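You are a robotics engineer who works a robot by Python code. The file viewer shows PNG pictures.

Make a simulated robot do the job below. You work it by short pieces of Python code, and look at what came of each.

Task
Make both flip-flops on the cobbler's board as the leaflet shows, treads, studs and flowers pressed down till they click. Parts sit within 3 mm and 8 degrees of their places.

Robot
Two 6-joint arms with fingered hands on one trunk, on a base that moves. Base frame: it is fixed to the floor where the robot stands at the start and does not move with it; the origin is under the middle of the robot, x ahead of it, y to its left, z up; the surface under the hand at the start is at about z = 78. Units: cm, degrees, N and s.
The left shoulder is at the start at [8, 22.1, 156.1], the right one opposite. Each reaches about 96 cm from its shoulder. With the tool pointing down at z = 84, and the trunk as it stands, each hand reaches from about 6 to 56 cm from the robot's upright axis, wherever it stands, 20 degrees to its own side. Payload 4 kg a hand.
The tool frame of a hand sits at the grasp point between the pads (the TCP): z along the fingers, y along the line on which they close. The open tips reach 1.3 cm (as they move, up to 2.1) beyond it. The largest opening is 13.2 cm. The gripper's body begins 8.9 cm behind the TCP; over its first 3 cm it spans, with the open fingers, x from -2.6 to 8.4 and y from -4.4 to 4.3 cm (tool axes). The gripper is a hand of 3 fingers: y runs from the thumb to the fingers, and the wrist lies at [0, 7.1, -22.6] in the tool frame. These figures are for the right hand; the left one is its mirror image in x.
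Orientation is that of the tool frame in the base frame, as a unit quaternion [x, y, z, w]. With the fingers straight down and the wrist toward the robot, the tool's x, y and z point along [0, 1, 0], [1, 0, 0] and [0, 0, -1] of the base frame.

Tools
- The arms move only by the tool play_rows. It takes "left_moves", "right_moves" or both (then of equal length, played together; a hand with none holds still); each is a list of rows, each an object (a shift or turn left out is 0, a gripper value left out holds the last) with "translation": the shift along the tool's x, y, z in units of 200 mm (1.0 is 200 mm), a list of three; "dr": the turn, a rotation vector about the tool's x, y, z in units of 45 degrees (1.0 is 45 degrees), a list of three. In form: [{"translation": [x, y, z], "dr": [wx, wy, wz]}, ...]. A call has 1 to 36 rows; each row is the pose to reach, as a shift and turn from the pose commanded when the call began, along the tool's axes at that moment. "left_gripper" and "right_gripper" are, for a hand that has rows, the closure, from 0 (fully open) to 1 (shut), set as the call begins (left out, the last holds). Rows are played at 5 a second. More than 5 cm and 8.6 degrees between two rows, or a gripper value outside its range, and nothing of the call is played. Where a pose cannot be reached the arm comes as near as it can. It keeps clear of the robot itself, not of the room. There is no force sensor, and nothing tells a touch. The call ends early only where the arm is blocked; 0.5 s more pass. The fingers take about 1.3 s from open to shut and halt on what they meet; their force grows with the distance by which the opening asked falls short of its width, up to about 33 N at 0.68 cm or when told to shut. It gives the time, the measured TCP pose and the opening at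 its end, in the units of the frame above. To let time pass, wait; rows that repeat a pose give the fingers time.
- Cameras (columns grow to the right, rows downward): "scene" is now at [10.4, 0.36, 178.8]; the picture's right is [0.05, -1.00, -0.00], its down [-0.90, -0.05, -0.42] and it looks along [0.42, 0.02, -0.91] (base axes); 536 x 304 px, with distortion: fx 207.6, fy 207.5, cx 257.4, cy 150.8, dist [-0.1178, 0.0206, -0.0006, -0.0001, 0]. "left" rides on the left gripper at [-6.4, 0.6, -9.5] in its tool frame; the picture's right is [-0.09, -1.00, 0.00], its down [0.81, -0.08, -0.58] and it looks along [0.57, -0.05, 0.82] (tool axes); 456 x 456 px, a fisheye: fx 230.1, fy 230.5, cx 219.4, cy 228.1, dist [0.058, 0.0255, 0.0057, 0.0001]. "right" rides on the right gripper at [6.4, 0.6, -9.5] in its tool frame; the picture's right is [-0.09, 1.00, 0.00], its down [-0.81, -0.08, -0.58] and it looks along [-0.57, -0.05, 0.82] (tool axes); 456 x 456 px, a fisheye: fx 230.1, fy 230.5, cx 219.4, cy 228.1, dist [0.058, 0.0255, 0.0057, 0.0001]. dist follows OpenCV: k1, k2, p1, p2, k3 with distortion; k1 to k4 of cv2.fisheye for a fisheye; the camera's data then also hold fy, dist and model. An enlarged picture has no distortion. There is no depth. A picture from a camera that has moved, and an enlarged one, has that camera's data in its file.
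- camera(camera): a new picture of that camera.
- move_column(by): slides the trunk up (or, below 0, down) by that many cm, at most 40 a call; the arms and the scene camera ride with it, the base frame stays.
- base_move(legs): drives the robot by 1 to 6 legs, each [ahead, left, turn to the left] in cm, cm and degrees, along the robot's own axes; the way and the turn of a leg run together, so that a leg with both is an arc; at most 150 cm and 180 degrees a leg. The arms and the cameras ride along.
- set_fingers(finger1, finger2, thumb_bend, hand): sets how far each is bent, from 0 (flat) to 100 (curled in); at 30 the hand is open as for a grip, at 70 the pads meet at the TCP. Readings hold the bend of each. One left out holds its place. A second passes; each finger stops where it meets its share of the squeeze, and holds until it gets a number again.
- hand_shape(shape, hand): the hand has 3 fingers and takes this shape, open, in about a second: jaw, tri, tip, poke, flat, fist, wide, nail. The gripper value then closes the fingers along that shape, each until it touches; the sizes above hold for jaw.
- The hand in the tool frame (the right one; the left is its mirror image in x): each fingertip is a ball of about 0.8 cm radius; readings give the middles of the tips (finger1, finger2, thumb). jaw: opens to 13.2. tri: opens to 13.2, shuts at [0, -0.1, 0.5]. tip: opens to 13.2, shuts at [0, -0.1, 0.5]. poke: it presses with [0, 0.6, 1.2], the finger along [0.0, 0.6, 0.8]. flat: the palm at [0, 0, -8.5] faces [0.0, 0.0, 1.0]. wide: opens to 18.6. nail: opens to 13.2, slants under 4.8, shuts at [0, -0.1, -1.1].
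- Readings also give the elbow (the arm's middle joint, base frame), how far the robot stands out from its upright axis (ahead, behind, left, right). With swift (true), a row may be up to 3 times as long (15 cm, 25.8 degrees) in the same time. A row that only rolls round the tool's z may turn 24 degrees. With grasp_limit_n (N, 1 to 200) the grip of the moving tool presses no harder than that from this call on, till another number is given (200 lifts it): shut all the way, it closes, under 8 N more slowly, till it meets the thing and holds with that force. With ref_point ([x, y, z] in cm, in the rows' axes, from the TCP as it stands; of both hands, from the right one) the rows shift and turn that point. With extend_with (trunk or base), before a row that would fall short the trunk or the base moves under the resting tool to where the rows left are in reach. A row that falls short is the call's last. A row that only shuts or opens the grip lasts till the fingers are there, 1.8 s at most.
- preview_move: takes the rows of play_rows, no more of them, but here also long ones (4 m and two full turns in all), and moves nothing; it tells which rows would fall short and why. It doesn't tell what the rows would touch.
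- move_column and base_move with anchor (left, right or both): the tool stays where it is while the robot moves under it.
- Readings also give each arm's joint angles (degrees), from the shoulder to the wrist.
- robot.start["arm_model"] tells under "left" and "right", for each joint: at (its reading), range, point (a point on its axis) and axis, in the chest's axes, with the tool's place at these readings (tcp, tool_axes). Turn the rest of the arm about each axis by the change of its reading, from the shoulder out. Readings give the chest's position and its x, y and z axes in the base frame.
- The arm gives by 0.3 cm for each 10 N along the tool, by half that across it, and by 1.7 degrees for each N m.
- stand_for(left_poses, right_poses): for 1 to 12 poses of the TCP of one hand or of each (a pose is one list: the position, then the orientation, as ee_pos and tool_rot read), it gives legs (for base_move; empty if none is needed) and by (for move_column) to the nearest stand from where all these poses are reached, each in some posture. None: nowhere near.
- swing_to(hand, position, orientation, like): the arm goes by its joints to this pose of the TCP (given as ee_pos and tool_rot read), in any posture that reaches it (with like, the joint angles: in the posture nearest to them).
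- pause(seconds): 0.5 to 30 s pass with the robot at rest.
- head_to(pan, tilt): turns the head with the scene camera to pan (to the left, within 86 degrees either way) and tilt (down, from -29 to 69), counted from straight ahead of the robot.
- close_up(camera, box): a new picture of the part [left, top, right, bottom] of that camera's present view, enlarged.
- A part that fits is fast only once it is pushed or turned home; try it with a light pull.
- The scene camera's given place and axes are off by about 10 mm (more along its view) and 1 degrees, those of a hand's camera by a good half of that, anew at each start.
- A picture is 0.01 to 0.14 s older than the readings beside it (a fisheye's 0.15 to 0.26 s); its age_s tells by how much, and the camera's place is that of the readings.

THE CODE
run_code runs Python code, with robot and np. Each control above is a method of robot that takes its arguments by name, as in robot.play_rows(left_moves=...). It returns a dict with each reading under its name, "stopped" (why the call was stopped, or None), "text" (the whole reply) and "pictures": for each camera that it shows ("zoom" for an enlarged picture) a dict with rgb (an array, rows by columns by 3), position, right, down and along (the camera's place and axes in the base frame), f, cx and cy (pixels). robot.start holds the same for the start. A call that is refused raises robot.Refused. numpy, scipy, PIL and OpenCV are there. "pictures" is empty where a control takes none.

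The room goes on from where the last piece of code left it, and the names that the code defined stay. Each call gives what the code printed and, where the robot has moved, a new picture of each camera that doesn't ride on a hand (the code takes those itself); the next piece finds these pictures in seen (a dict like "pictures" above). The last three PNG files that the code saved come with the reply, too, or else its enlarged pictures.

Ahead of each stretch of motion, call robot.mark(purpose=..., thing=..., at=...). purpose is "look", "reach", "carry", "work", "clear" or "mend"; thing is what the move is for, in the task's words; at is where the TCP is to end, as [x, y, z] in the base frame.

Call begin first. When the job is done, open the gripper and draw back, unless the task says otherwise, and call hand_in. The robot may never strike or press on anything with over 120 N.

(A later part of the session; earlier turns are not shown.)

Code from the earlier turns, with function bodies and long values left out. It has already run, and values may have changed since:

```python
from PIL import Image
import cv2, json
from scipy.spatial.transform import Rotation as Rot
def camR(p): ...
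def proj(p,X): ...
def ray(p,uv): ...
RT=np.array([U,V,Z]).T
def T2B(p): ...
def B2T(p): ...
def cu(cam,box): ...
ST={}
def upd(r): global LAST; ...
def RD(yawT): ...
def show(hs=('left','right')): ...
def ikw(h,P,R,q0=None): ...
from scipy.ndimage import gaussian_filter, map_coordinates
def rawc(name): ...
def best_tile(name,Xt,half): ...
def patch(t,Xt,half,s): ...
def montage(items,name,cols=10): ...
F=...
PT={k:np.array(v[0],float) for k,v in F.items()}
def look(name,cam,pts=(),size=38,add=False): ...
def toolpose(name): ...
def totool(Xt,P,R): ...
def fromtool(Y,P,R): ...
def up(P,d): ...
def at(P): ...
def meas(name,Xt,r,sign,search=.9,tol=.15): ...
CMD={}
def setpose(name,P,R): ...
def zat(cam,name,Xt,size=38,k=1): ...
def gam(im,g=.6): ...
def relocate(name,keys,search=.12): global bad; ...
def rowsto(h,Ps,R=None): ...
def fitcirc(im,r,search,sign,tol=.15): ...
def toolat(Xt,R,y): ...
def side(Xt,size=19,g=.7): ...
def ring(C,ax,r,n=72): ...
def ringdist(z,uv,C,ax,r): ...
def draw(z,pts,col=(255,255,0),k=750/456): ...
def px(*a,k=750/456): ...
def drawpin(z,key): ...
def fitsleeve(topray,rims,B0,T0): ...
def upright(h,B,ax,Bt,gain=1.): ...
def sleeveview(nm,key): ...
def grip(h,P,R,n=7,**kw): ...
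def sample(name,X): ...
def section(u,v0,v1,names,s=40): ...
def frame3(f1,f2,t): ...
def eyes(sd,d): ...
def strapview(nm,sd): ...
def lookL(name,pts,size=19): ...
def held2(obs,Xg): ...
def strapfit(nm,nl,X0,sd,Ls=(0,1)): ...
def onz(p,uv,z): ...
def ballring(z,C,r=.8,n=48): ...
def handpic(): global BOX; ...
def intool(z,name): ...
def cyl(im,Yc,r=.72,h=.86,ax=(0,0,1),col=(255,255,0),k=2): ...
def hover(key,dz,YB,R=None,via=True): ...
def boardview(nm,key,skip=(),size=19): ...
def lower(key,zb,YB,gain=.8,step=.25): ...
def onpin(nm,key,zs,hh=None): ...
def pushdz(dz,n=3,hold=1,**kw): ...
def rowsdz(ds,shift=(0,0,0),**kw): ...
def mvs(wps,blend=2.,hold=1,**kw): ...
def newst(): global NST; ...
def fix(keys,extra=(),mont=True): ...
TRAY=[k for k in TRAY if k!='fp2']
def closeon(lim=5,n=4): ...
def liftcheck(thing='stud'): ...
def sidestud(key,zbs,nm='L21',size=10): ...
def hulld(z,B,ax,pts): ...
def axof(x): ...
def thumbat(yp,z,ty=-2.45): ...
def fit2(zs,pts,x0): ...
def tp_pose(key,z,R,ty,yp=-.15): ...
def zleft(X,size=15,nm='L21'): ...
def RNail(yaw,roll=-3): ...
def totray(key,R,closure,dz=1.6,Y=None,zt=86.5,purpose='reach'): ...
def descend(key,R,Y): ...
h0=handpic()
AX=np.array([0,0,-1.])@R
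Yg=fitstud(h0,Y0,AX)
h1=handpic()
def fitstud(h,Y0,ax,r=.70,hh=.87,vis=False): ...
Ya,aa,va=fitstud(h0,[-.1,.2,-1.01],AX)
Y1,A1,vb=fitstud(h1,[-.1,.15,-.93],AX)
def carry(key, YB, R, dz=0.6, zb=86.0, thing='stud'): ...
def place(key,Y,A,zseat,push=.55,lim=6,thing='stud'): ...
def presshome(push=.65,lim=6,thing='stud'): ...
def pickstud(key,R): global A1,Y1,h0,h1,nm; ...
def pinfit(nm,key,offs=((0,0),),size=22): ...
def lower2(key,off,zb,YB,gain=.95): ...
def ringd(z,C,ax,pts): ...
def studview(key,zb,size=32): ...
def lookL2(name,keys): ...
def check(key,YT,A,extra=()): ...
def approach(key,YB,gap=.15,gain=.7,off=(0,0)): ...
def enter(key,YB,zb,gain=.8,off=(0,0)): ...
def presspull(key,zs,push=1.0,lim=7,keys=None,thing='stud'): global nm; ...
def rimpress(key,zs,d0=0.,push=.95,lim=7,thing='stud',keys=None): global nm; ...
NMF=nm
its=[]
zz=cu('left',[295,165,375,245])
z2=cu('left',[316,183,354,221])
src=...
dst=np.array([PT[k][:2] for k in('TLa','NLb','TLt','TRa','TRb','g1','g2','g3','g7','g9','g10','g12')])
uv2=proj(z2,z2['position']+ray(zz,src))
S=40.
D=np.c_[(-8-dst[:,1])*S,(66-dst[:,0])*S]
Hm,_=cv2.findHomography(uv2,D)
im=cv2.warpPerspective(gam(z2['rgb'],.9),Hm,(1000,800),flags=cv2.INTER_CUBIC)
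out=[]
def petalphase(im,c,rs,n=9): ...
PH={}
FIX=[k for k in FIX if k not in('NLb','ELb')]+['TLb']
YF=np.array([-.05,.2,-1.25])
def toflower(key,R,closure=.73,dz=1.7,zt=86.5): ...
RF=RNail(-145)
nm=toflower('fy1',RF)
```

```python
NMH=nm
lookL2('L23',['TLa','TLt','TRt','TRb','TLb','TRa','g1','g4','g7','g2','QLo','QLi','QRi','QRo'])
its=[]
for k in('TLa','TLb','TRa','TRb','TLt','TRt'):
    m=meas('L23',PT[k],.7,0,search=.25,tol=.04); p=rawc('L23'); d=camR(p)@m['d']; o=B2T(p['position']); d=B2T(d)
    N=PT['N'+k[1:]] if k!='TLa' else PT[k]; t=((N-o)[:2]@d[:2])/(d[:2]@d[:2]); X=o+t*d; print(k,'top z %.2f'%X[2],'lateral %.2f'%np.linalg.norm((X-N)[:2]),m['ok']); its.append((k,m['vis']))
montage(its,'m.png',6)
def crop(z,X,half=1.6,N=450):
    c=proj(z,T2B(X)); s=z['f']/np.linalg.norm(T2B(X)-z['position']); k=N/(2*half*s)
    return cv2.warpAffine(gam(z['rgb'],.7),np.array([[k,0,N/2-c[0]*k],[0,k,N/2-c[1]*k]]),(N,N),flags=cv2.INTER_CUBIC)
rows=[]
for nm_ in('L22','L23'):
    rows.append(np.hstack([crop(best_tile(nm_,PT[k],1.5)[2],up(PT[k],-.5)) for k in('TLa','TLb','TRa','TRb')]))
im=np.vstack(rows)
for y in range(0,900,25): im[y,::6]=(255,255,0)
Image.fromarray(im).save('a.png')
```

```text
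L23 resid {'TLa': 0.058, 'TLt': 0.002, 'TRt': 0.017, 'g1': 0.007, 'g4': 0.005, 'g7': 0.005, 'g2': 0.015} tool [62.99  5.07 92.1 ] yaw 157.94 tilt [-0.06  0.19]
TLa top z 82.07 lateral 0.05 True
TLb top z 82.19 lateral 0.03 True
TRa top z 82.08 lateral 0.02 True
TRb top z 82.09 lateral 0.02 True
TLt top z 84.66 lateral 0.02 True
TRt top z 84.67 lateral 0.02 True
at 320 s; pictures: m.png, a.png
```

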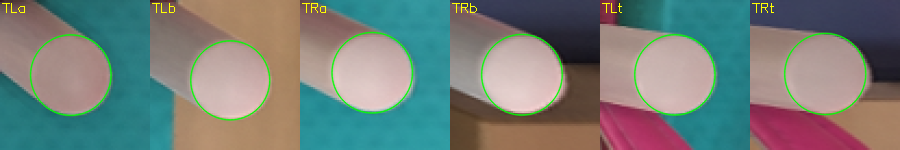

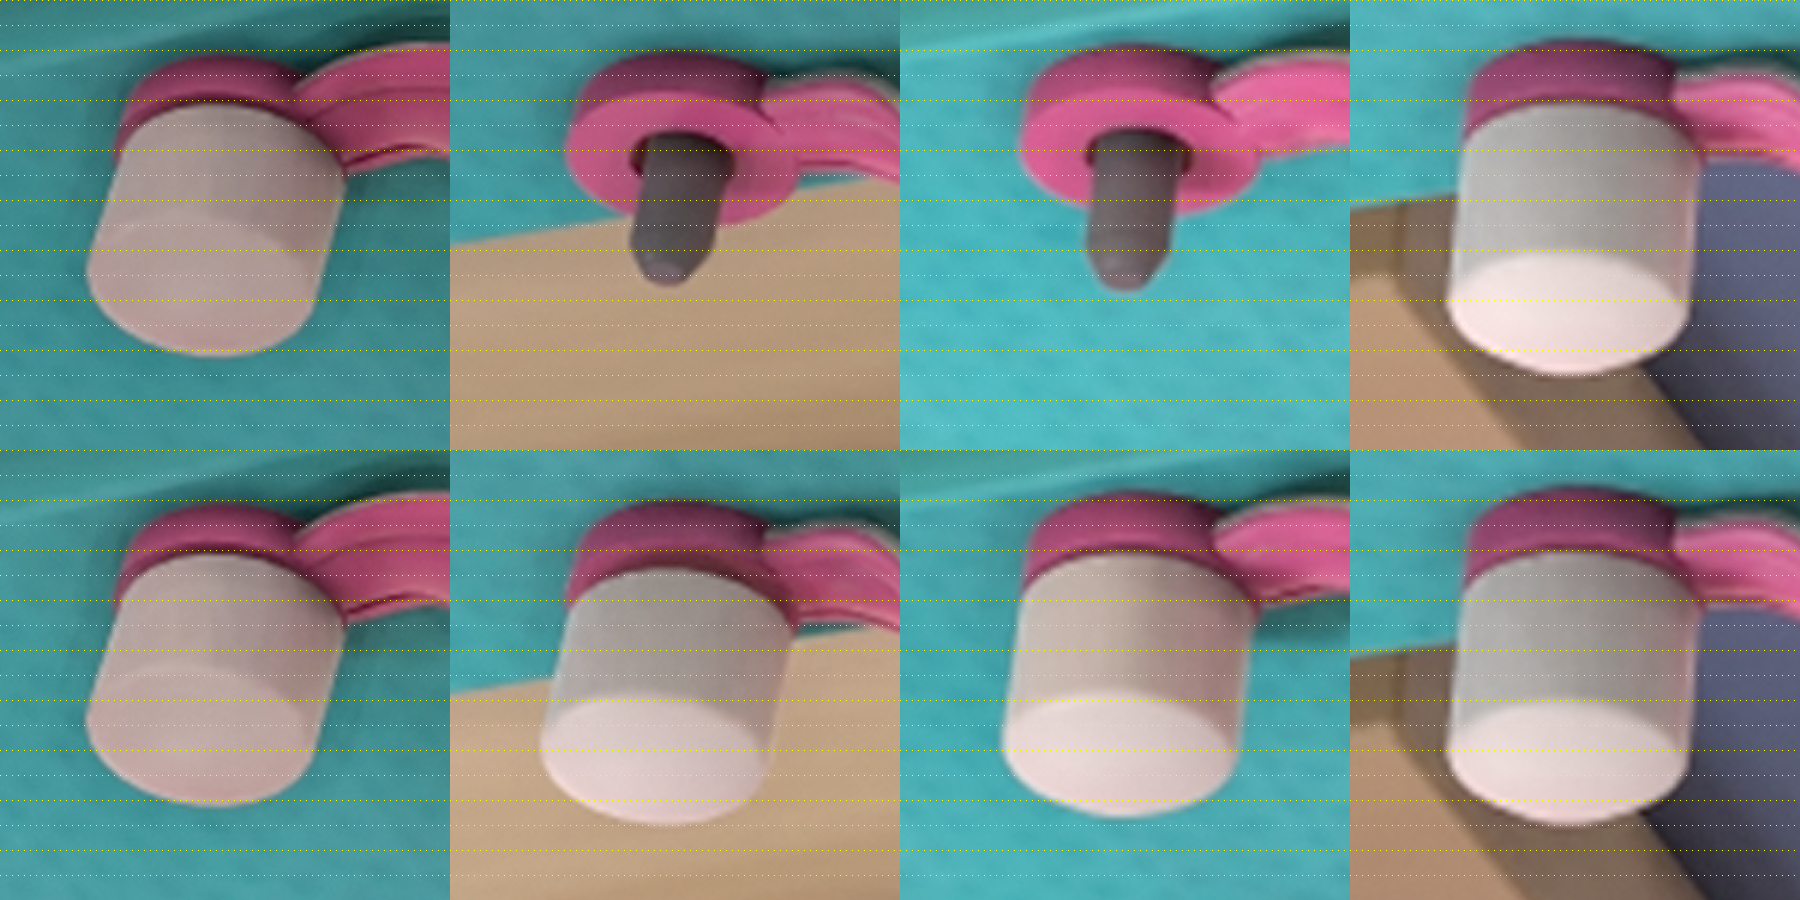

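```python
Rp=RD(-111); Pp=tp_pose('NLb',84.5,Rp,-3.42); print(ikw('right',Pp,Rp)[0].round(0),ikw('right',up(Pp,4),Rp)[0].round(0))
P0,R0=CMD['right']; robot.mark(purpose='mend',thing='stud',at=at(Pp))
mvs([(up(P0,1.6),R0,1.6)],hold=0)
P0,R0=CMD['right']
mvs([(up(P0,3.5),R0,3.),(np.array([*(P0*.5+Pp*.5)[:2],88.]),RD(-120),4.5),(np.array([Pp[0],Pp[1],88.]),Rp,4.),(up(Pp,.4),Rp,1.7),(Pp,Rp,.3)],right_gripper=.62,grasp_limit_n=200)
nm=fix([k for k in FIX if k!='TLb']); zl_,zr_=studview('NLb',81.35,size=45); print(totool(PT['TLb'],*CMD['right']).round(2))
```

```text
[-50. -23.   0. 123.  14. -62. 158.] [-50. -23.   0. 129.  13. -69. 160.]
3 rows
right T [ 81.05 -41.14  81.75] yaw -144.80 z [-0.0384 -0.028  -0.9989] open 3.54 q [-1.7, 13.9, 0.0, 81.1, 22.1, -64.5, 141.8] tips [[1.2, 2.46, -1.09], [-1.16, 2.44, -1.12], [-0.02, -2.66, -1.22]]
t 320.7 stopped None
18 rows
right T [ 45.86 -21.16  84.14] yaw -110.95 z [-0.0015 -0.0037 -1.    ] open 5.03 q [-51.8, -23.6, 0.0, 122.6, 12.9, -61.2, 159.7] tips [[1.16, 3.27, -0.88], [-1.2, 3.36, -0.91], [0.0, -3.36, -1.02]]
t 324.4 stopped None
R115 resid {'QLi': 0.009, 'TLa': 0.016, 'TRb': 0.015, 'TRa': 0.044}
  ds [ 0.14 -0.07  0.25] [ 0.12  0.04 -0.22] tool [ 46.02 -21.21  84.35] yaw -111.18 tilt [-0.02 -0.19]
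R115 resid {'TLa': 0.005, 'TRb': 0.012, 'TRa': 0.044} tool [ 46.03 -21.21  84.35] yaw -111.18 tilt [-0.02 -0.21]
[-0.02 -3.58  2.23]
at 324 s; pictures: scene, m.png, b.png
```

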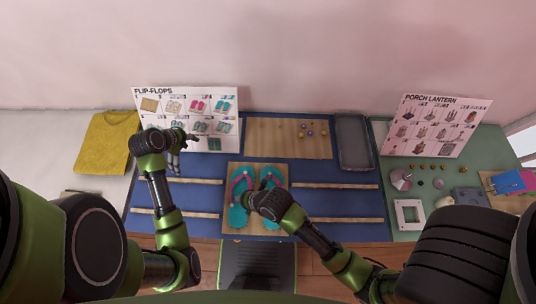

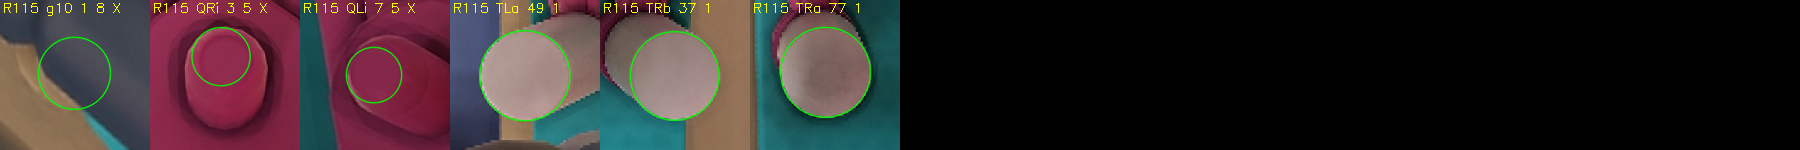

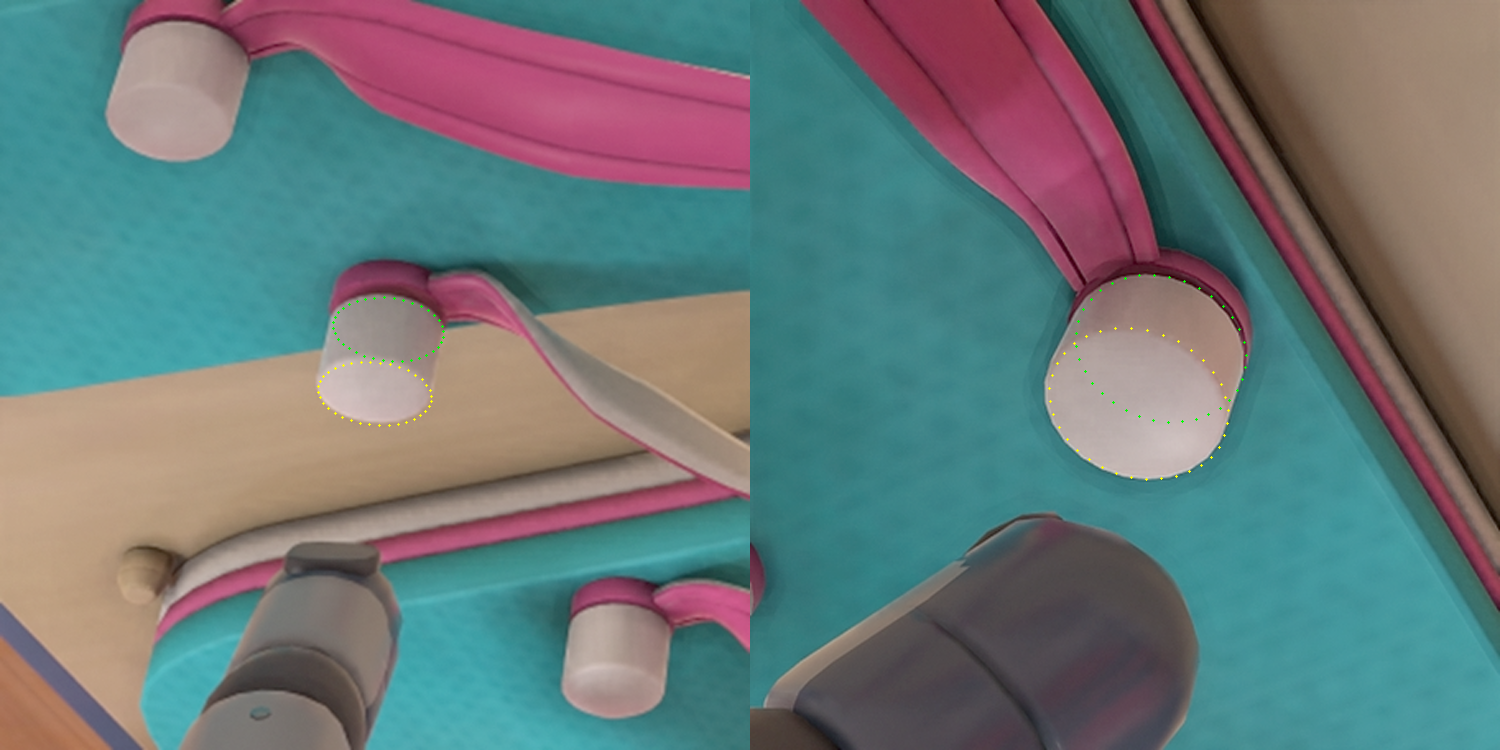

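```python
P0,R0=CMD['right']; Pp=toolat([*PT['NLb'][:2],82.26],R0,[0,-3.3,-.05]); d=Pp-P0
Ps=[P0+d*np.array([min(1,2*s),min(1,2*s),s]) for s in(.25,.6,.88)]+[up(Pp,-x) for x in(.05,.35,.65,.9,1.05,1.05)]
robot.mark(purpose='work',thing='stud',at=at(up(Pp,-.4)))
upd(robot.play_rows(right_moves=rowsto('right',Ps))); show(['right']); Pc=(Ps[-1],R0)
CMD['right']=(up(Pc[0],.6),R0); nm=fix(['TLa','TRb','TRa','QLo','QRo'],mont=False); zl_,zr_=studview('NLb',81.22,size=45); print('force',(CMD['right'][0]-Pc[0])[2]/.03); CMD['right']=Pc
```

```text
right T [ 46.07 -20.63  82.18] yaw -110.83 z [ 0.0158  0.0281 -0.9995] open 4.78 q [-51.6, -23.8, 0.0, 118.7, 14.3, -55.3, 157.9] tips [[1.16, 3.27, -0.88], [-1.2, 3.36, -0.91], [0.03, -3.15, -1.18]]
t 326.7 stopped None
R116 resid {'TRb': 0.039, 'TRa': 0.037}
  ds [ 0.09  0.14 -0.13] [-1.14  0.09  0.03] tool [ 46.17 -20.66  81.84] yaw -110.98 tilt [0.32 0.57]
R116 resid {'TRb': 0.025, 'TRa': 0.027} tool [ 46.17 -20.64  81.87] yaw -110.89 tilt [0.32 0.61]
force 23.415737240592687
at 327 s; pictures: scene, b.png
```

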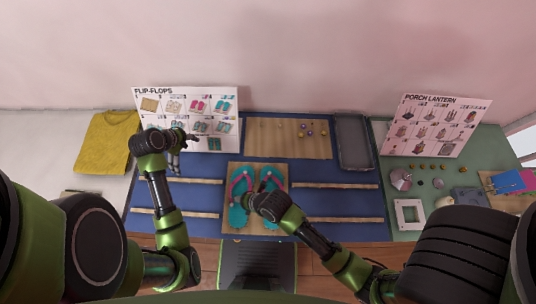

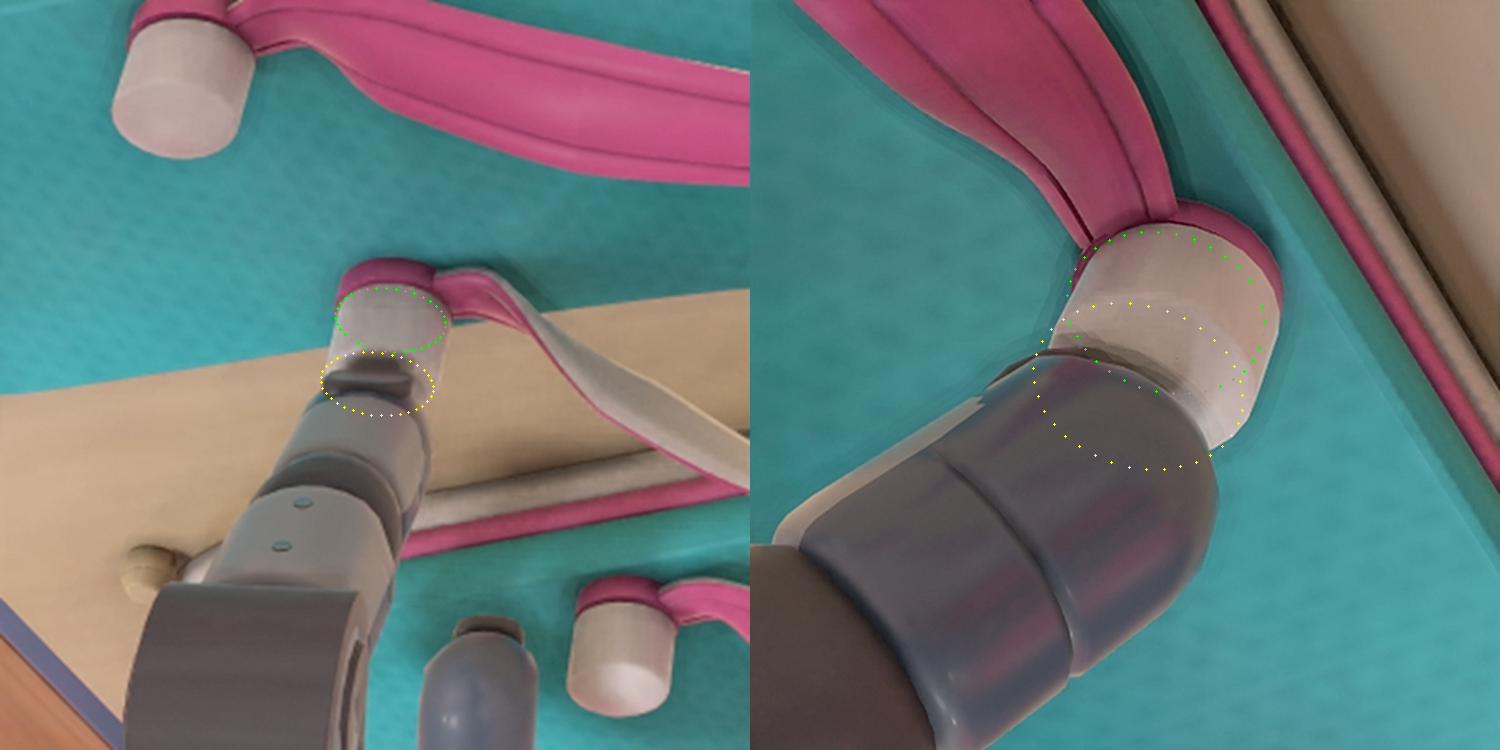

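```python
robot.mark(purpose='clear',thing='stud',at=at(up(CMD['right'][0],3.2)))
rowsdz([.6,1.5,2.5,3.1,3.2,3.2])
NL=23
def heights(keys,base=('TLa','TLt','TRt','g1','g4','g7','g2')):
    global NL,LN
    NL+=1; LN='L%d'%NL; ST[LN]=dict(cam='left',raw=robot.camera(camera='left')['pictures']['left'],tiles=[])
    keep=CMD['left']; setpose(LN,*toolpose('L23')); look(LN,'left',list(base)+list(keys),size=19,add=True); relocate(LN,list(base),search=.15); CMD['left']=keep; its=[]; out={}
    for k in keys:
        m=meas(LN,PT[k],F[k][1],F[k][2],search=.3,tol=.04); p=rawc(LN); d=B2T(camR(p)@m['d']); o=B2T(p['position'])
        N=PT[k]; t=((N-o)[:2]@d[:2])/(d[:2]@d[:2]); X=o+t*d; print(k,'top z %.2f'%X[2],'lateral %.2f'%np.linalg.norm((X-N)[:2]),m['ok']); its.append((k,crop(best_tile(LN,PT[k],1.5)[2],up(PT[k],-.5),half=1.6 if k[0]=='T' else 2.2,N=300))); out[k]=X[2]
    montage(its,'h.png',6); return out
heights(['TLa','TLb','TRa','TRb','TLt','TRt'])
```

```text
right T [ 46.05 -21.04  84.26] yaw -110.95 z [ 0.0011 -0.0026 -1.    ] open 5.04 q [-51.9, -23.1, 0.0, 122.4, 12.8, -61.4, 160.0] tips [[1.16, 3.27, -0.88], [-1.2, 3.36, -0.91], [-0.02, -3.42, -1.09]]
t 328.1 stopped None
L24 resid {'TLa': 0.033, 'TLt': 0.007, 'TRt': 0.025, 'g1': 0.007, 'g2': 0.026} tool [62.97  5.03 92.11] yaw 157.94 tilt [-0.12  0.18]
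TLa top z 82.09 lateral 0.02 True
TLb top z 82.10 lateral 0.00 True
TRa top z 82.08 lateral 0.04 True
TRb top z 82.10 lateral 0.00 True
TLt top z 84.67 lateral 0.01 True
TRt top z 84.66 lateral 0.03 True
at 328 s; pictures: scene, h.png
```

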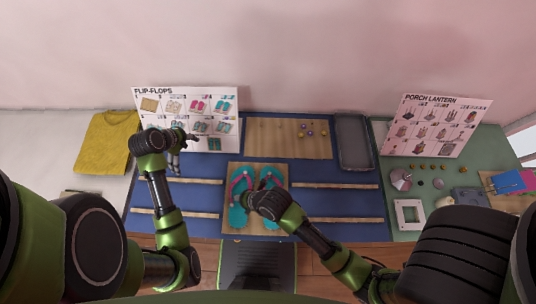

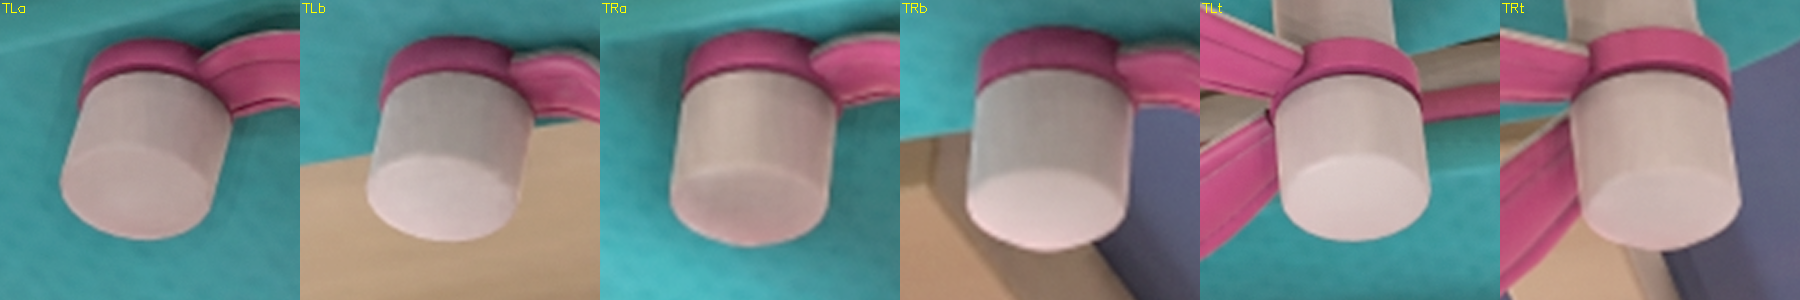

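```python
for k in('TLb','TRa'):
    pass
nm=toflower('fy1',RF)
```

```text
18 rows
right T [ 81.23 -41.13  80.07] yaw -144.55 z [-0.0399 -0.0268 -0.9988] open 3.53 q [-1.8, 14.3, 0.0, 77.8, 22.7, -61.8, 140.3] tips [[1.26, 2.56, -1.09], [-1.06, 2.58, -1.09], [-0.02, -2.75, -1.23]]
t 332.0 stopped None
R117 resid {'fy1': 0.011, 'fy2': 0.006, 'fp1': 0.017, 'fp2': 0.02}
  ds [-0.01 -0.12  0.13] [ 0.13  0.11 -0.08] tool [ 81.23 -41.17  80.21] yaw -144.65 tilt [-2.35 -1.62]
R117 resid {'fy1': 0.004, 'fy2': 0.003, 'fp1': 0.012, 'fp2': 0.019} tool [ 81.23 -41.17  80.22] yaw -144.59 tilt [-2.34 -1.6 ]
fy1 [0. 0. 0.] True 0.46814501666959757
{'fy1': array([0.02, 0.27, 0.53]), 'fy2': array([9.75, 5.34, 0.77]), 'fp1': array([ 3.91, -2.84,  0.38]), 'fp2': array([4.2 , 1.86, 0.61])}
at 332 s; pictures: scene, m.png, b.png
```

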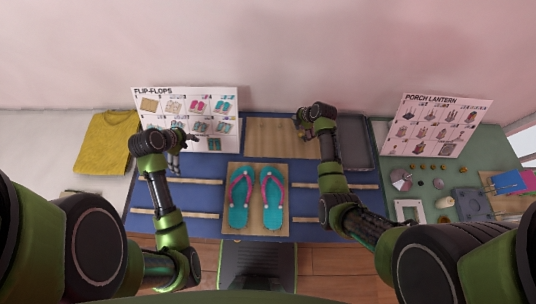

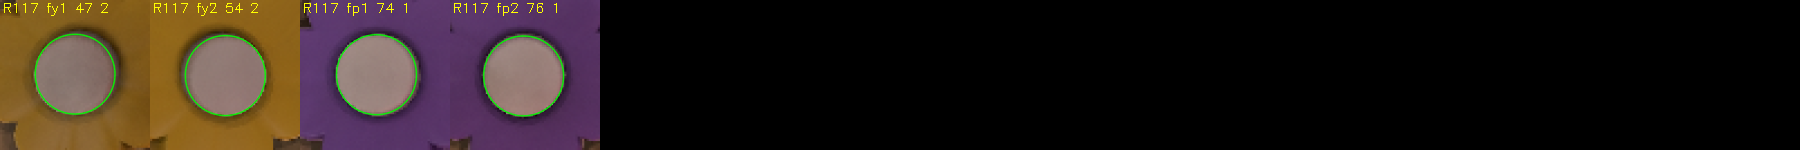

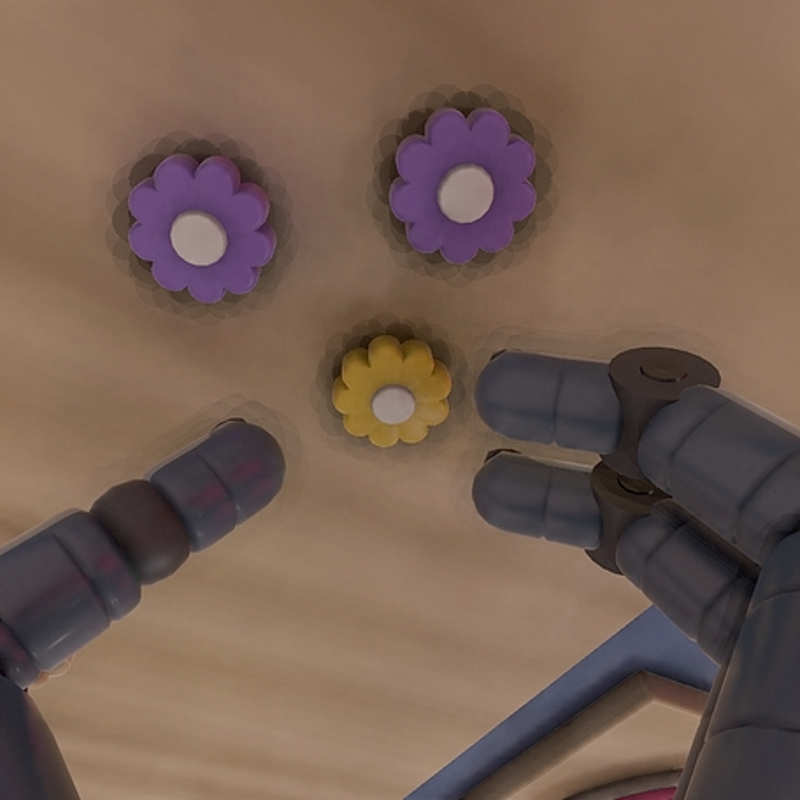

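```python
def flowerpic():
    return cu('right',BOXF)
def tplane(h,Y,ax,half=1.7,s=90):
    ax=np.array(ax,float); a=np.array([1.,0,0]); a-=ax*(a@ax); a/=np.linalg.norm(a); b=np.cross(ax,a); n=int(half*s); g=np.arange(-n,n+1)/s
    X=np.array(Y)+(-g[:,None,None])*a+g[None,:,None]*b; q=proj(HF,X)
    return cv2.remap(h['rgb'],q[...,0].astype(np.float32),q[...,1].astype(np.float32),cv2.INTER_CUBIC),n,a,b
def fitflower(h,Y0,ax,col):
    ax=np.array(ax,float)/np.linalg.norm(ax); s=90
    im,n,a,b=tplane(h,Y0,ax,half=1.2,s=40); cx,cy,rr,q=fitcirc(im,.47*40,int(.4*40),-1,.06); Y=np.array(Y0)+(n-cy)/40*a+(cx-n)/40*b
    im,n,a,b=tplane(h,Y+.22*ax,ax); g=gaussian_filter(im.astype(float),(1,1,0))
    m=((g[...,0]-g[...,2])/(g[...,0]+5)>.55)&(g[...,1]>.62*g[...,0]) if col=='y' else (g[...,2]>g[...,1]*1.35)&(g[...,2]>g[...,0])
    ang=np.radians(np.arange(130,231)); prof=np.array([map_coordinates(m.astype(float),[n-r*s*np.cos(ang),n+r*s*np.sin(ang)],order=1) for r in np.arange(1.0,1.35,.02)]).mean(0)
    A_=np.c_[np.cos(9*ang),np.sin(9*ang),np.ones_like(ang),ang-np.pi]; c=np.linalg.lstsq(A_,prof,rcond=None)[0]; ph=np.degrees(np.arctan2(c[1],c[0]))/9
    v=cv2.resize(gam(h['rgb'],.7),None,fx=1.5,fy=1.5,interpolation=cv2.INTER_CUBIC)
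    def dots(X,colr,r=1):
        for q_ in proj(HF,X): cv2.circle(v,(int(round((q_[0]+.5)*1.5-.5)),int(round((q_[1]+.5)*1.5-.5))),r,colr,-1)
    dots(ring(Y,ax,.47,30),(0,255,0)); t=np.radians(ph+40*np.arange(9)); tt=np.linspace(-1.3,1.3,9)
    for dz,colr in((.27,(255,0,0)),(1.12,(0,255,255))):
        for t0 in t:
            e=np.cos(t0)*a+np.sin(t0)*b; e2=np.cross(ax,e); dots(Y+dz*ax+.93*e+.35*(np.cos(tt)[:,None]*e+np.sin(tt)[:,None]*e2),colr)
    print('flower top',Y.round(2),'r %.3f'%(rr/40),'petal at %.1f deg from tool x toward y'%ph,'amp %.2f'%np.hypot(c[0],c[1])); return Y,ph,v
def gripflower(key,R):
    global nm,h0,HF,BOXF,Yg,AX,va,ph0
    descend(key,R,[-.02,.13,-1.33]); Pc=CMD['right']
    closeon(lim=3,n=5); TRAY.remove(key)
    if len(TRAY)>=2: nm=fix(TRAY,mont=False)
    else:
        nm=newst(); look(nm,'right',[]); CMD['right']=(up(Pc[0],.07),Pc[1]); setpose(nm,*CMD['right'])
    d=B2T(CMD['right'][0]-Pc[0]); print('deficit',d.round(2)); P,Rr=toolpose(nm)
    if 'HF' not in globals():
        uv=proj(rawc(nm),P+Rr@np.array([0,.15,-.8])); BOXF=[round(uv[0]-58),round(uv[1]-62),round(uv[0]+58),round(uv[1]+54)]; HF=intool(flowerpic(),nm)
    h0=flowerpic(); AX=np.array([0,0,-1.])@Rr; Y0=totool(PT[key],P,Rr); Yg,ph0,va=fitflower(h0,[0,.13,Y0[2]],AX,key[1]); Image.fromarray(va).save('a.png')
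    CMD['right']=(up(CMD['right'][0],-max(0,d[2])*.8),CMD['right'][1])
gripflower('fy1',RF)
```

```text
right T [ 81.14 -41.23  78.55] yaw -145.17 z [-0.0372 -0.0264 -0.999 ] open 3.58 q [-1.6, 14.2, 0.0, 75.1, 23.2, -59.0, 139.3] tips [[1.26, 2.56, -1.09], [-1.06, 2.58, -1.09], [0.02, -2.64, -1.21]]
t 333.1 stopped None
right T [ 81.21 -41.22  78.45] yaw -145.17 z [-0.0372 -0.0264 -0.999 ] open 1.91 q [-1.6, 14.2, 0.0, 75.0, 23.2, -58.9, 139.3] tips [[1.18, 1.59, -1.13], [-1.21, 1.59, -1.02], [0.01, -1.76, -1.31]]
t 334.9 stopped None
R118 resid {'fp1': 0.016, 'fp2': 0.014}
  ds [-0.02 -0.01  0.08] [-0.11  0.23  0.17] tool [ 81.1  -41.33  78.51] yaw -144.97 tilt [-2.29 -1.65]
R118 resid {'fp1': 0.01, 'fp2': 0.01} tool [ 81.1  -41.34  78.55] yaw -144.93 tilt [-2.27 -1.64]
deficit [0.04 0.   0.18]
flower top [-0.02  0.07 -1.16] r 0.457 petal at -3.5 deg from tool x toward y amp 0.24
at 335 s; pictures: scene, a.png
```

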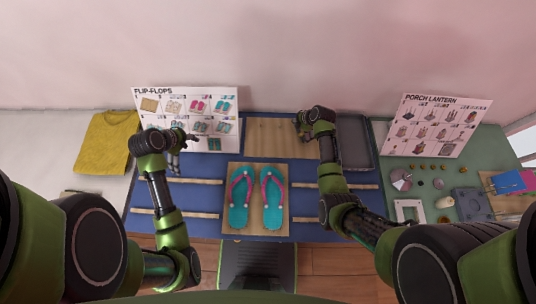

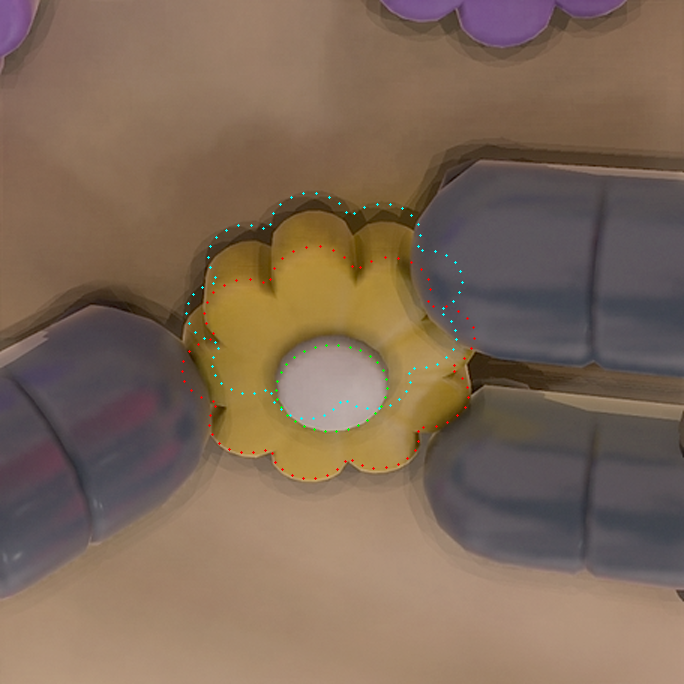

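```python
def liftflower(key):
    global h1,Y1,ph1
    robot.mark(purpose='carry',thing='flower',at=at(up(CMD['right'][0],1.4)))
    rowsdz([.1,.35,.8,1.25,1.4],right_gripper=1.,grasp_limit_n=1.5); h1=flowerpic()
    Y1,ph1,vb=fitflower(h1,Yg+[0,0,.07],[0,0,1.],key[1]); Image.fromarray(np.hstack([va,vb])).save('a.png')
liftflower('fy1')
out=[]
for s in('R39','R34'):
    z=dict(best_tile(s,PT['fy1'],1.6)[2]); z.pop('big',None); z['rgb']=z['rgb']
    c=proj(z,T2B(up(PT['fy1'],-.6))); sc=z['f']/np.linalg.norm(T2B(PT['fy1'])-z['position']); k=600/(3.8*sc)
    im=cv2.warpAffine(gam(z['rgb'],.6),np.array([[k,0,300-c[0]*k],[0,k,300-c[1]*k]]),(600,600),flags=cv2.INTER_CUBIC)
    for dz,r,col in((0,.46,(0,255,0)),(.27,1.28,(255,0,0)),(1.12,1.28,(0,255,255))):
        for q in proj(z,T2B(ring(up(PT['fy1'],-dz),[0,0,1],r,48))): cv2.circle(im,(int(300+(q[0]-c[0])*k),int(300+(q[1]-c[1])*k)),1,col,-1)
    out.append(im)
Image.fromarray(np.hstack(out)).save('b.png')
```

```text
right T [ 80.98 -41.32  79.7 ] yaw -145.17 z [-0.0398 -0.0295 -0.9988] open 1.84 q [-1.5, 14.0, 0.0, 77.5, 22.7, -61.2, 140.3] tips [[1.13, 1.69, -1.0], [-1.21, 1.59, -1.02], [-0.03, -1.97, -1.17]]
t 336.5 stopped None
flower top [-0.01  0.06 -1.09] r 0.462 petal at -3.1 deg from tool x toward y amp 0.25
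at 336 s; pictures: scene, a.png, b.png
```

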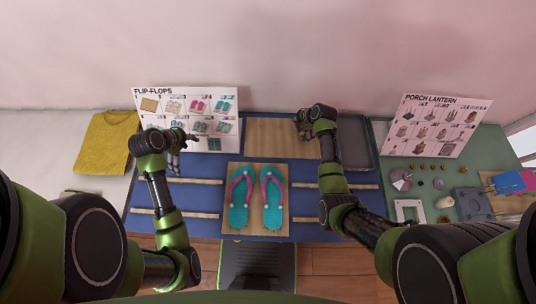

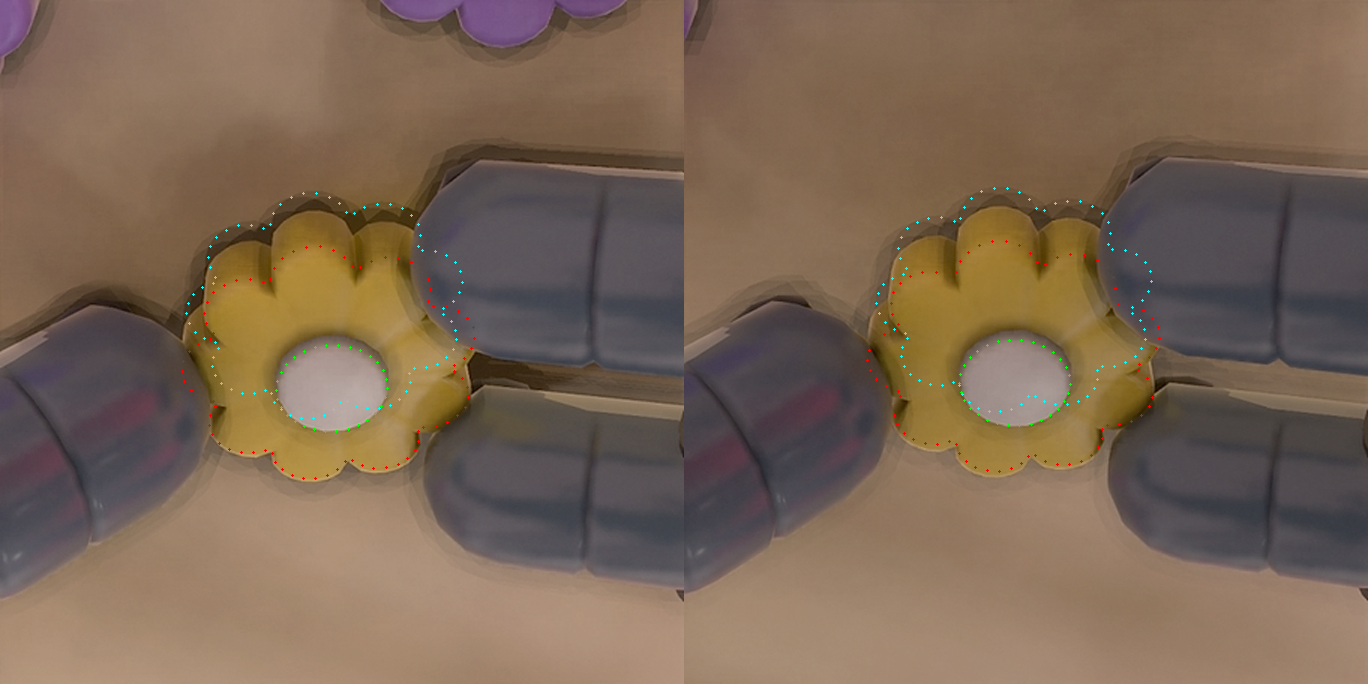

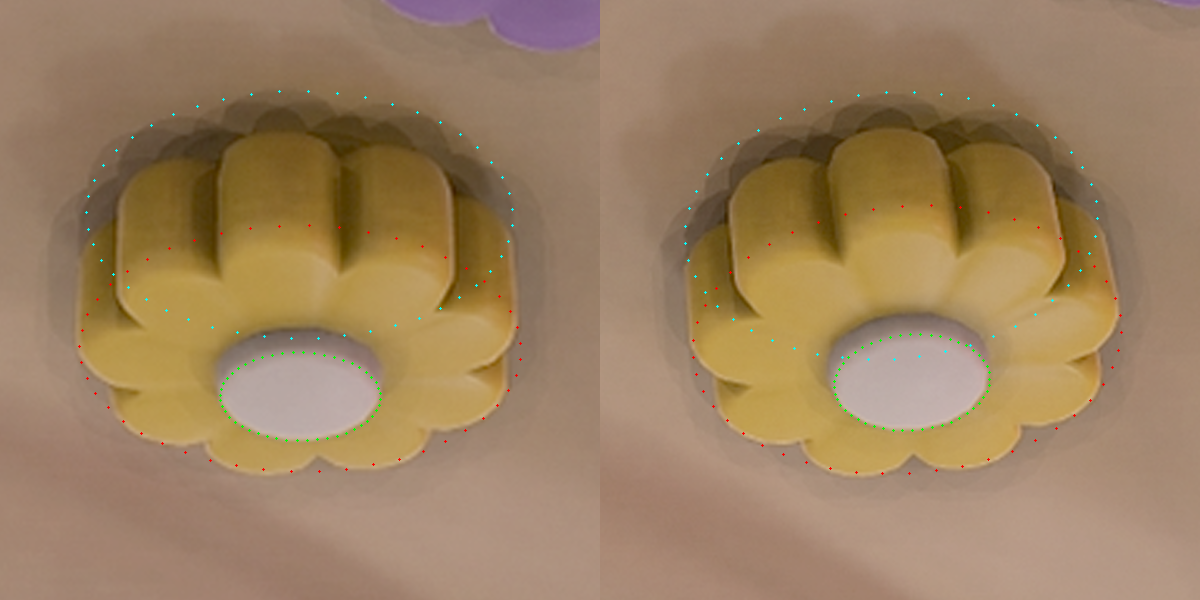

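```python
AF=np.array([0,-.03,1.]); HFL=1.12
RQ=RNail(-113,-2); print(ikw('right',toolat(up(PT['QLo'],2.),RQ,Y1+HFL*AF),RQ)[0].round(0))
carry('QLo',Y1+HFL*AF,RQ,dz=2.1,zb=86.5,thing='flower')
FIX=[k for k in FIX if k[0]!='Q']; print(FIX)
def checkF(key,Y,col,measure=True):
    global nm
    nm=fix(FIX,extra=[key,'QLo','QLi','QRi','QRo']); h=flowerpic(); Y,ph,v=fitflower(h,Y,AF,col)
    zr_=zat('right',nm,up(PT[key],-.3),size=22); draw(zr_,ring(PT[key],[0,0,1],.15,16),(0,255,0)); draw(zr_,ring(up(PT[key],-.62),[0,0,1],.23,16),(0,255,0)); draw(zr_,ring(up(PT[key],-.62),[0,0,1],.63,32))
    B=fromtool(Y+HFL*AF,*CMD['right']); print('bottom',B.round(2),'err',(B-PT[key]).round(2),'petal phase',round((np.degrees(np.arctan2(*(RT.T@CMD['right'][1])[[1,0],0]))-ph)%40,1))
    if measure:
        m=meas(nm,PT[key],.15,0,search=.2,tol=.05); print('peg',(m['X']-PT[key]).round(2),m['ok'],round(m['r'],2))
    zl=zleft(up(PT[key],.5),size=14,nm=LN); draw(zl,ring(PT[key],[0,0,1],.15,12),(0,255,0)); draw(zl,ring(up(PT[key],-.62),[0,0,1],.63,24),(0,255,0)); draw(zl,ring(up(B,.25),[0,0,1],1.28,48))
    Image.fromarray(np.hstack([cv2.resize(x,(600,600),interpolation=cv2.INTER_AREA) for x in(zl['big'],v,zr_['big'])])).save('b.png'); return Y
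Y2=checkF('QLo',Y1,'y')
```

```text
[-49.  -2.   0. 109.  12. -70. 161.]
17 rows
right T [ 55.32 -12.24  86.81] yaw -113.12 z [-0.0161 -0.0322 -0.9994] open 1.84 q [-49.4, -2.1, 0.0, 108.8, 11.7, -70.5, 161.6] tips [[1.13, 1.69, -1.0], [-1.21, 1.59, -1.02], [-0.03, -1.97, -1.17]]
t 340.4 stopped None
['g2', 'g3', 'g4', 'g5', 'g10', 'TLt', 'TLa', 'TRt', 'TRb', 'TRa', 'TLb']
R119 resid {'g4': 0.034, 'TLt': 0.025, 'TRt': 0.018, 'TRb': 0.009, 'TRa': 0.013}
  ds [-0.02 -0.15  0.13] [ 0.19 -0.01  0.06] tool [ 55.45 -12.38  86.84] yaw -113.07 tilt [-0.86 -1.73]
R119 resid {'g4': 0.028, 'TLt': 0.027, 'TRt': 0.016, 'TRb': 0.009, 'TRa': 0.012} tool [ 55.45 -12.37  86.86] yaw -113.06 tilt [-0.89 -1.7 ]
flower top [-0.02  0.05 -1.09] r 0.446 petal at -11.1 deg from tool x toward y amp 0.03
bottom [ 55.43 -12.39  86.82] err [0.12 0.21 2.02] petal phase 28.0
peg [-0.06  0.05  0.  ] True 0.14
at 340 s; pictures: scene, m.png, b.png
```

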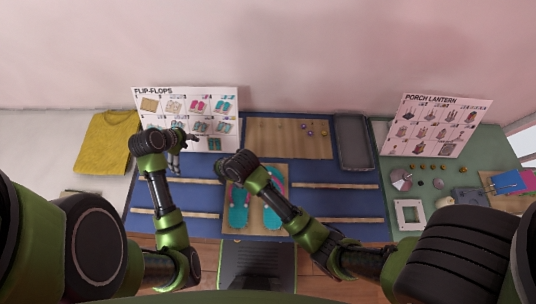

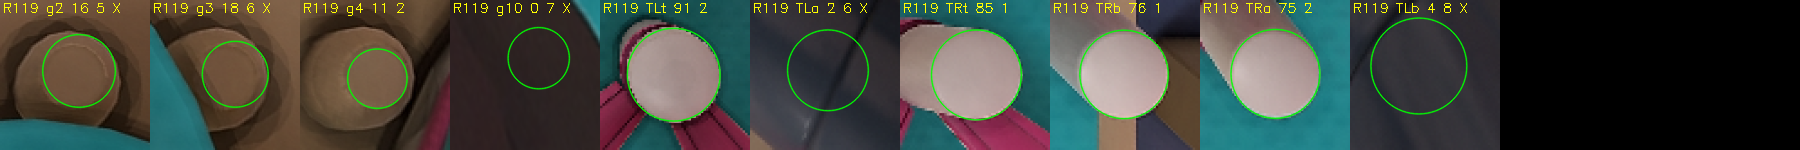

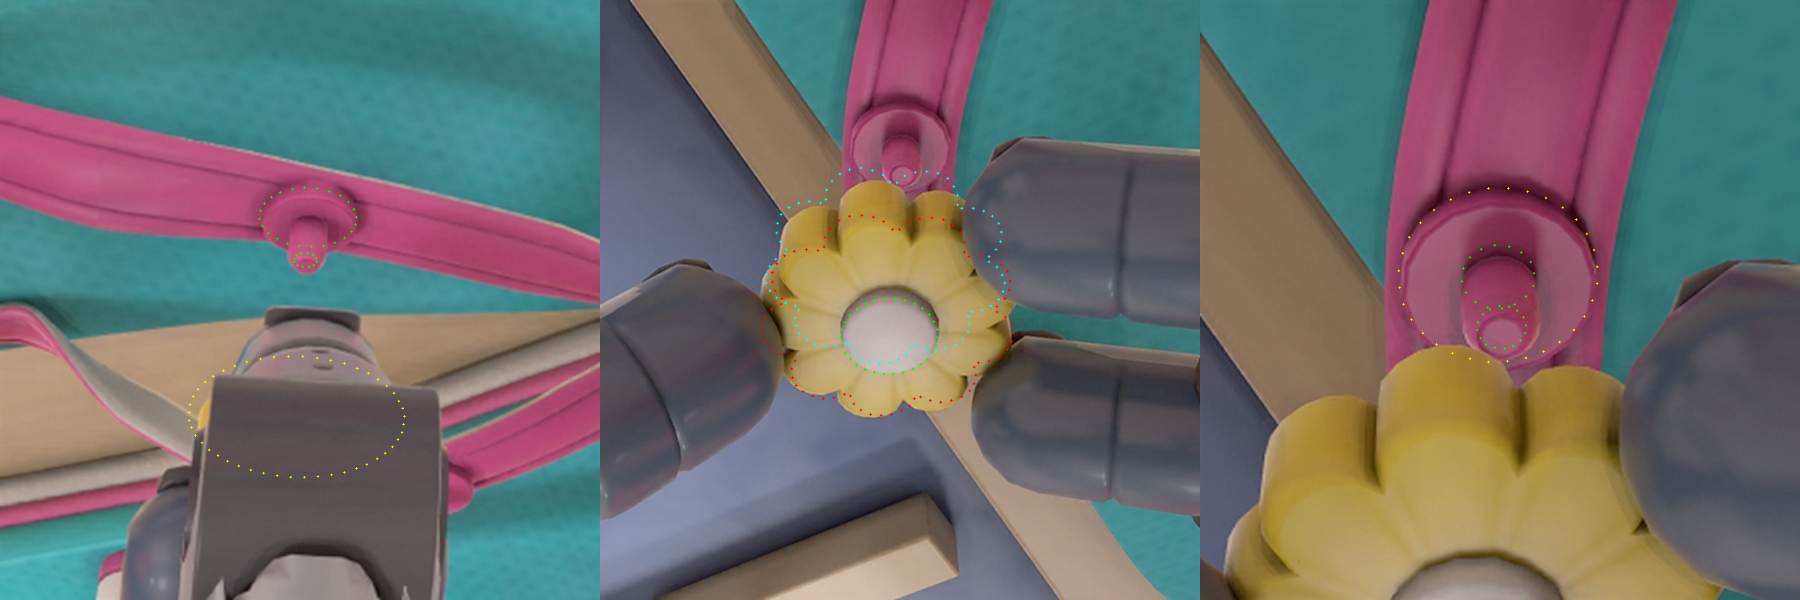

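```python
PT['QLo']=PT['QLo']+[-.03,.03,.02]
def approach(key,YB,gap=.15,gain=.85,off=(0,0)):
    P0,R0=CMD['right']; B=fromtool(YB,P0,R0); e=PT[key]+[*off,0]-B; d=T2B(np.array([gain*e[0],gain*e[1],0])); dz=e[2]+gap
    Ps=[P0+d*a+[0,0,dz*b] for a,b in((.5,.25),(1,.6),(1,.87),(1,.98),(1,1),(1,1))]
    robot.mark(purpose='carry',thing='flower',at=at(Ps[-1]))
    upd(robot.play_rows(right_moves=rowsto('right',Ps))); CMD['right']=(Ps[-1],R0); show(['right'])
approach('QLo',Y2+HFL*AF,gap=.2)
Y2=checkF('QLo',Y2,'y',measure=False)
```

```text
right T [ 55.09 -12.54  84.9 ] yaw -113.01 z [-0.0161 -0.0322 -0.9994] open 1.84 q [-49.5, -3.0, 0.0, 106.6, 12.0, -67.4, 161.0] tips [[1.13, 1.69, -1.0], [-1.21, 1.59, -1.02], [-0.03, -1.97, -1.17]]
t 341.7 stopped None
R120 resid {'g4': 0.011, 'TLt': 0.033, 'TLa': 0.013, 'TRt': 0.003, 'TRa': 0.012, 'TLb': 0.316}
  ds [ 0.07 -0.23  0.07] [-0.08  0.11 -0.08] tool [ 55.26 -12.62  85.04] yaw -113.17 tilt [-0.97 -1.87]
R120 resid {'g2': 0.016, 'g4': 0.01, 'TLt': 0.028, 'TLa': 0.014, 'TRt': 0.006, 'TRa': 0.01} tool [ 55.25 -12.61  85.03] yaw -113.16 tilt [-1.   -1.88]
flower top [-0.02  0.05 -1.09] r 0.444 petal at -4.6 deg from tool x toward y amp 0.12
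bottom [ 55.23 -12.63  85.  ] err [-0.05 -0.06  0.18] petal phase 21.4
at 342 s; pictures: scene, m.png, b.png
```

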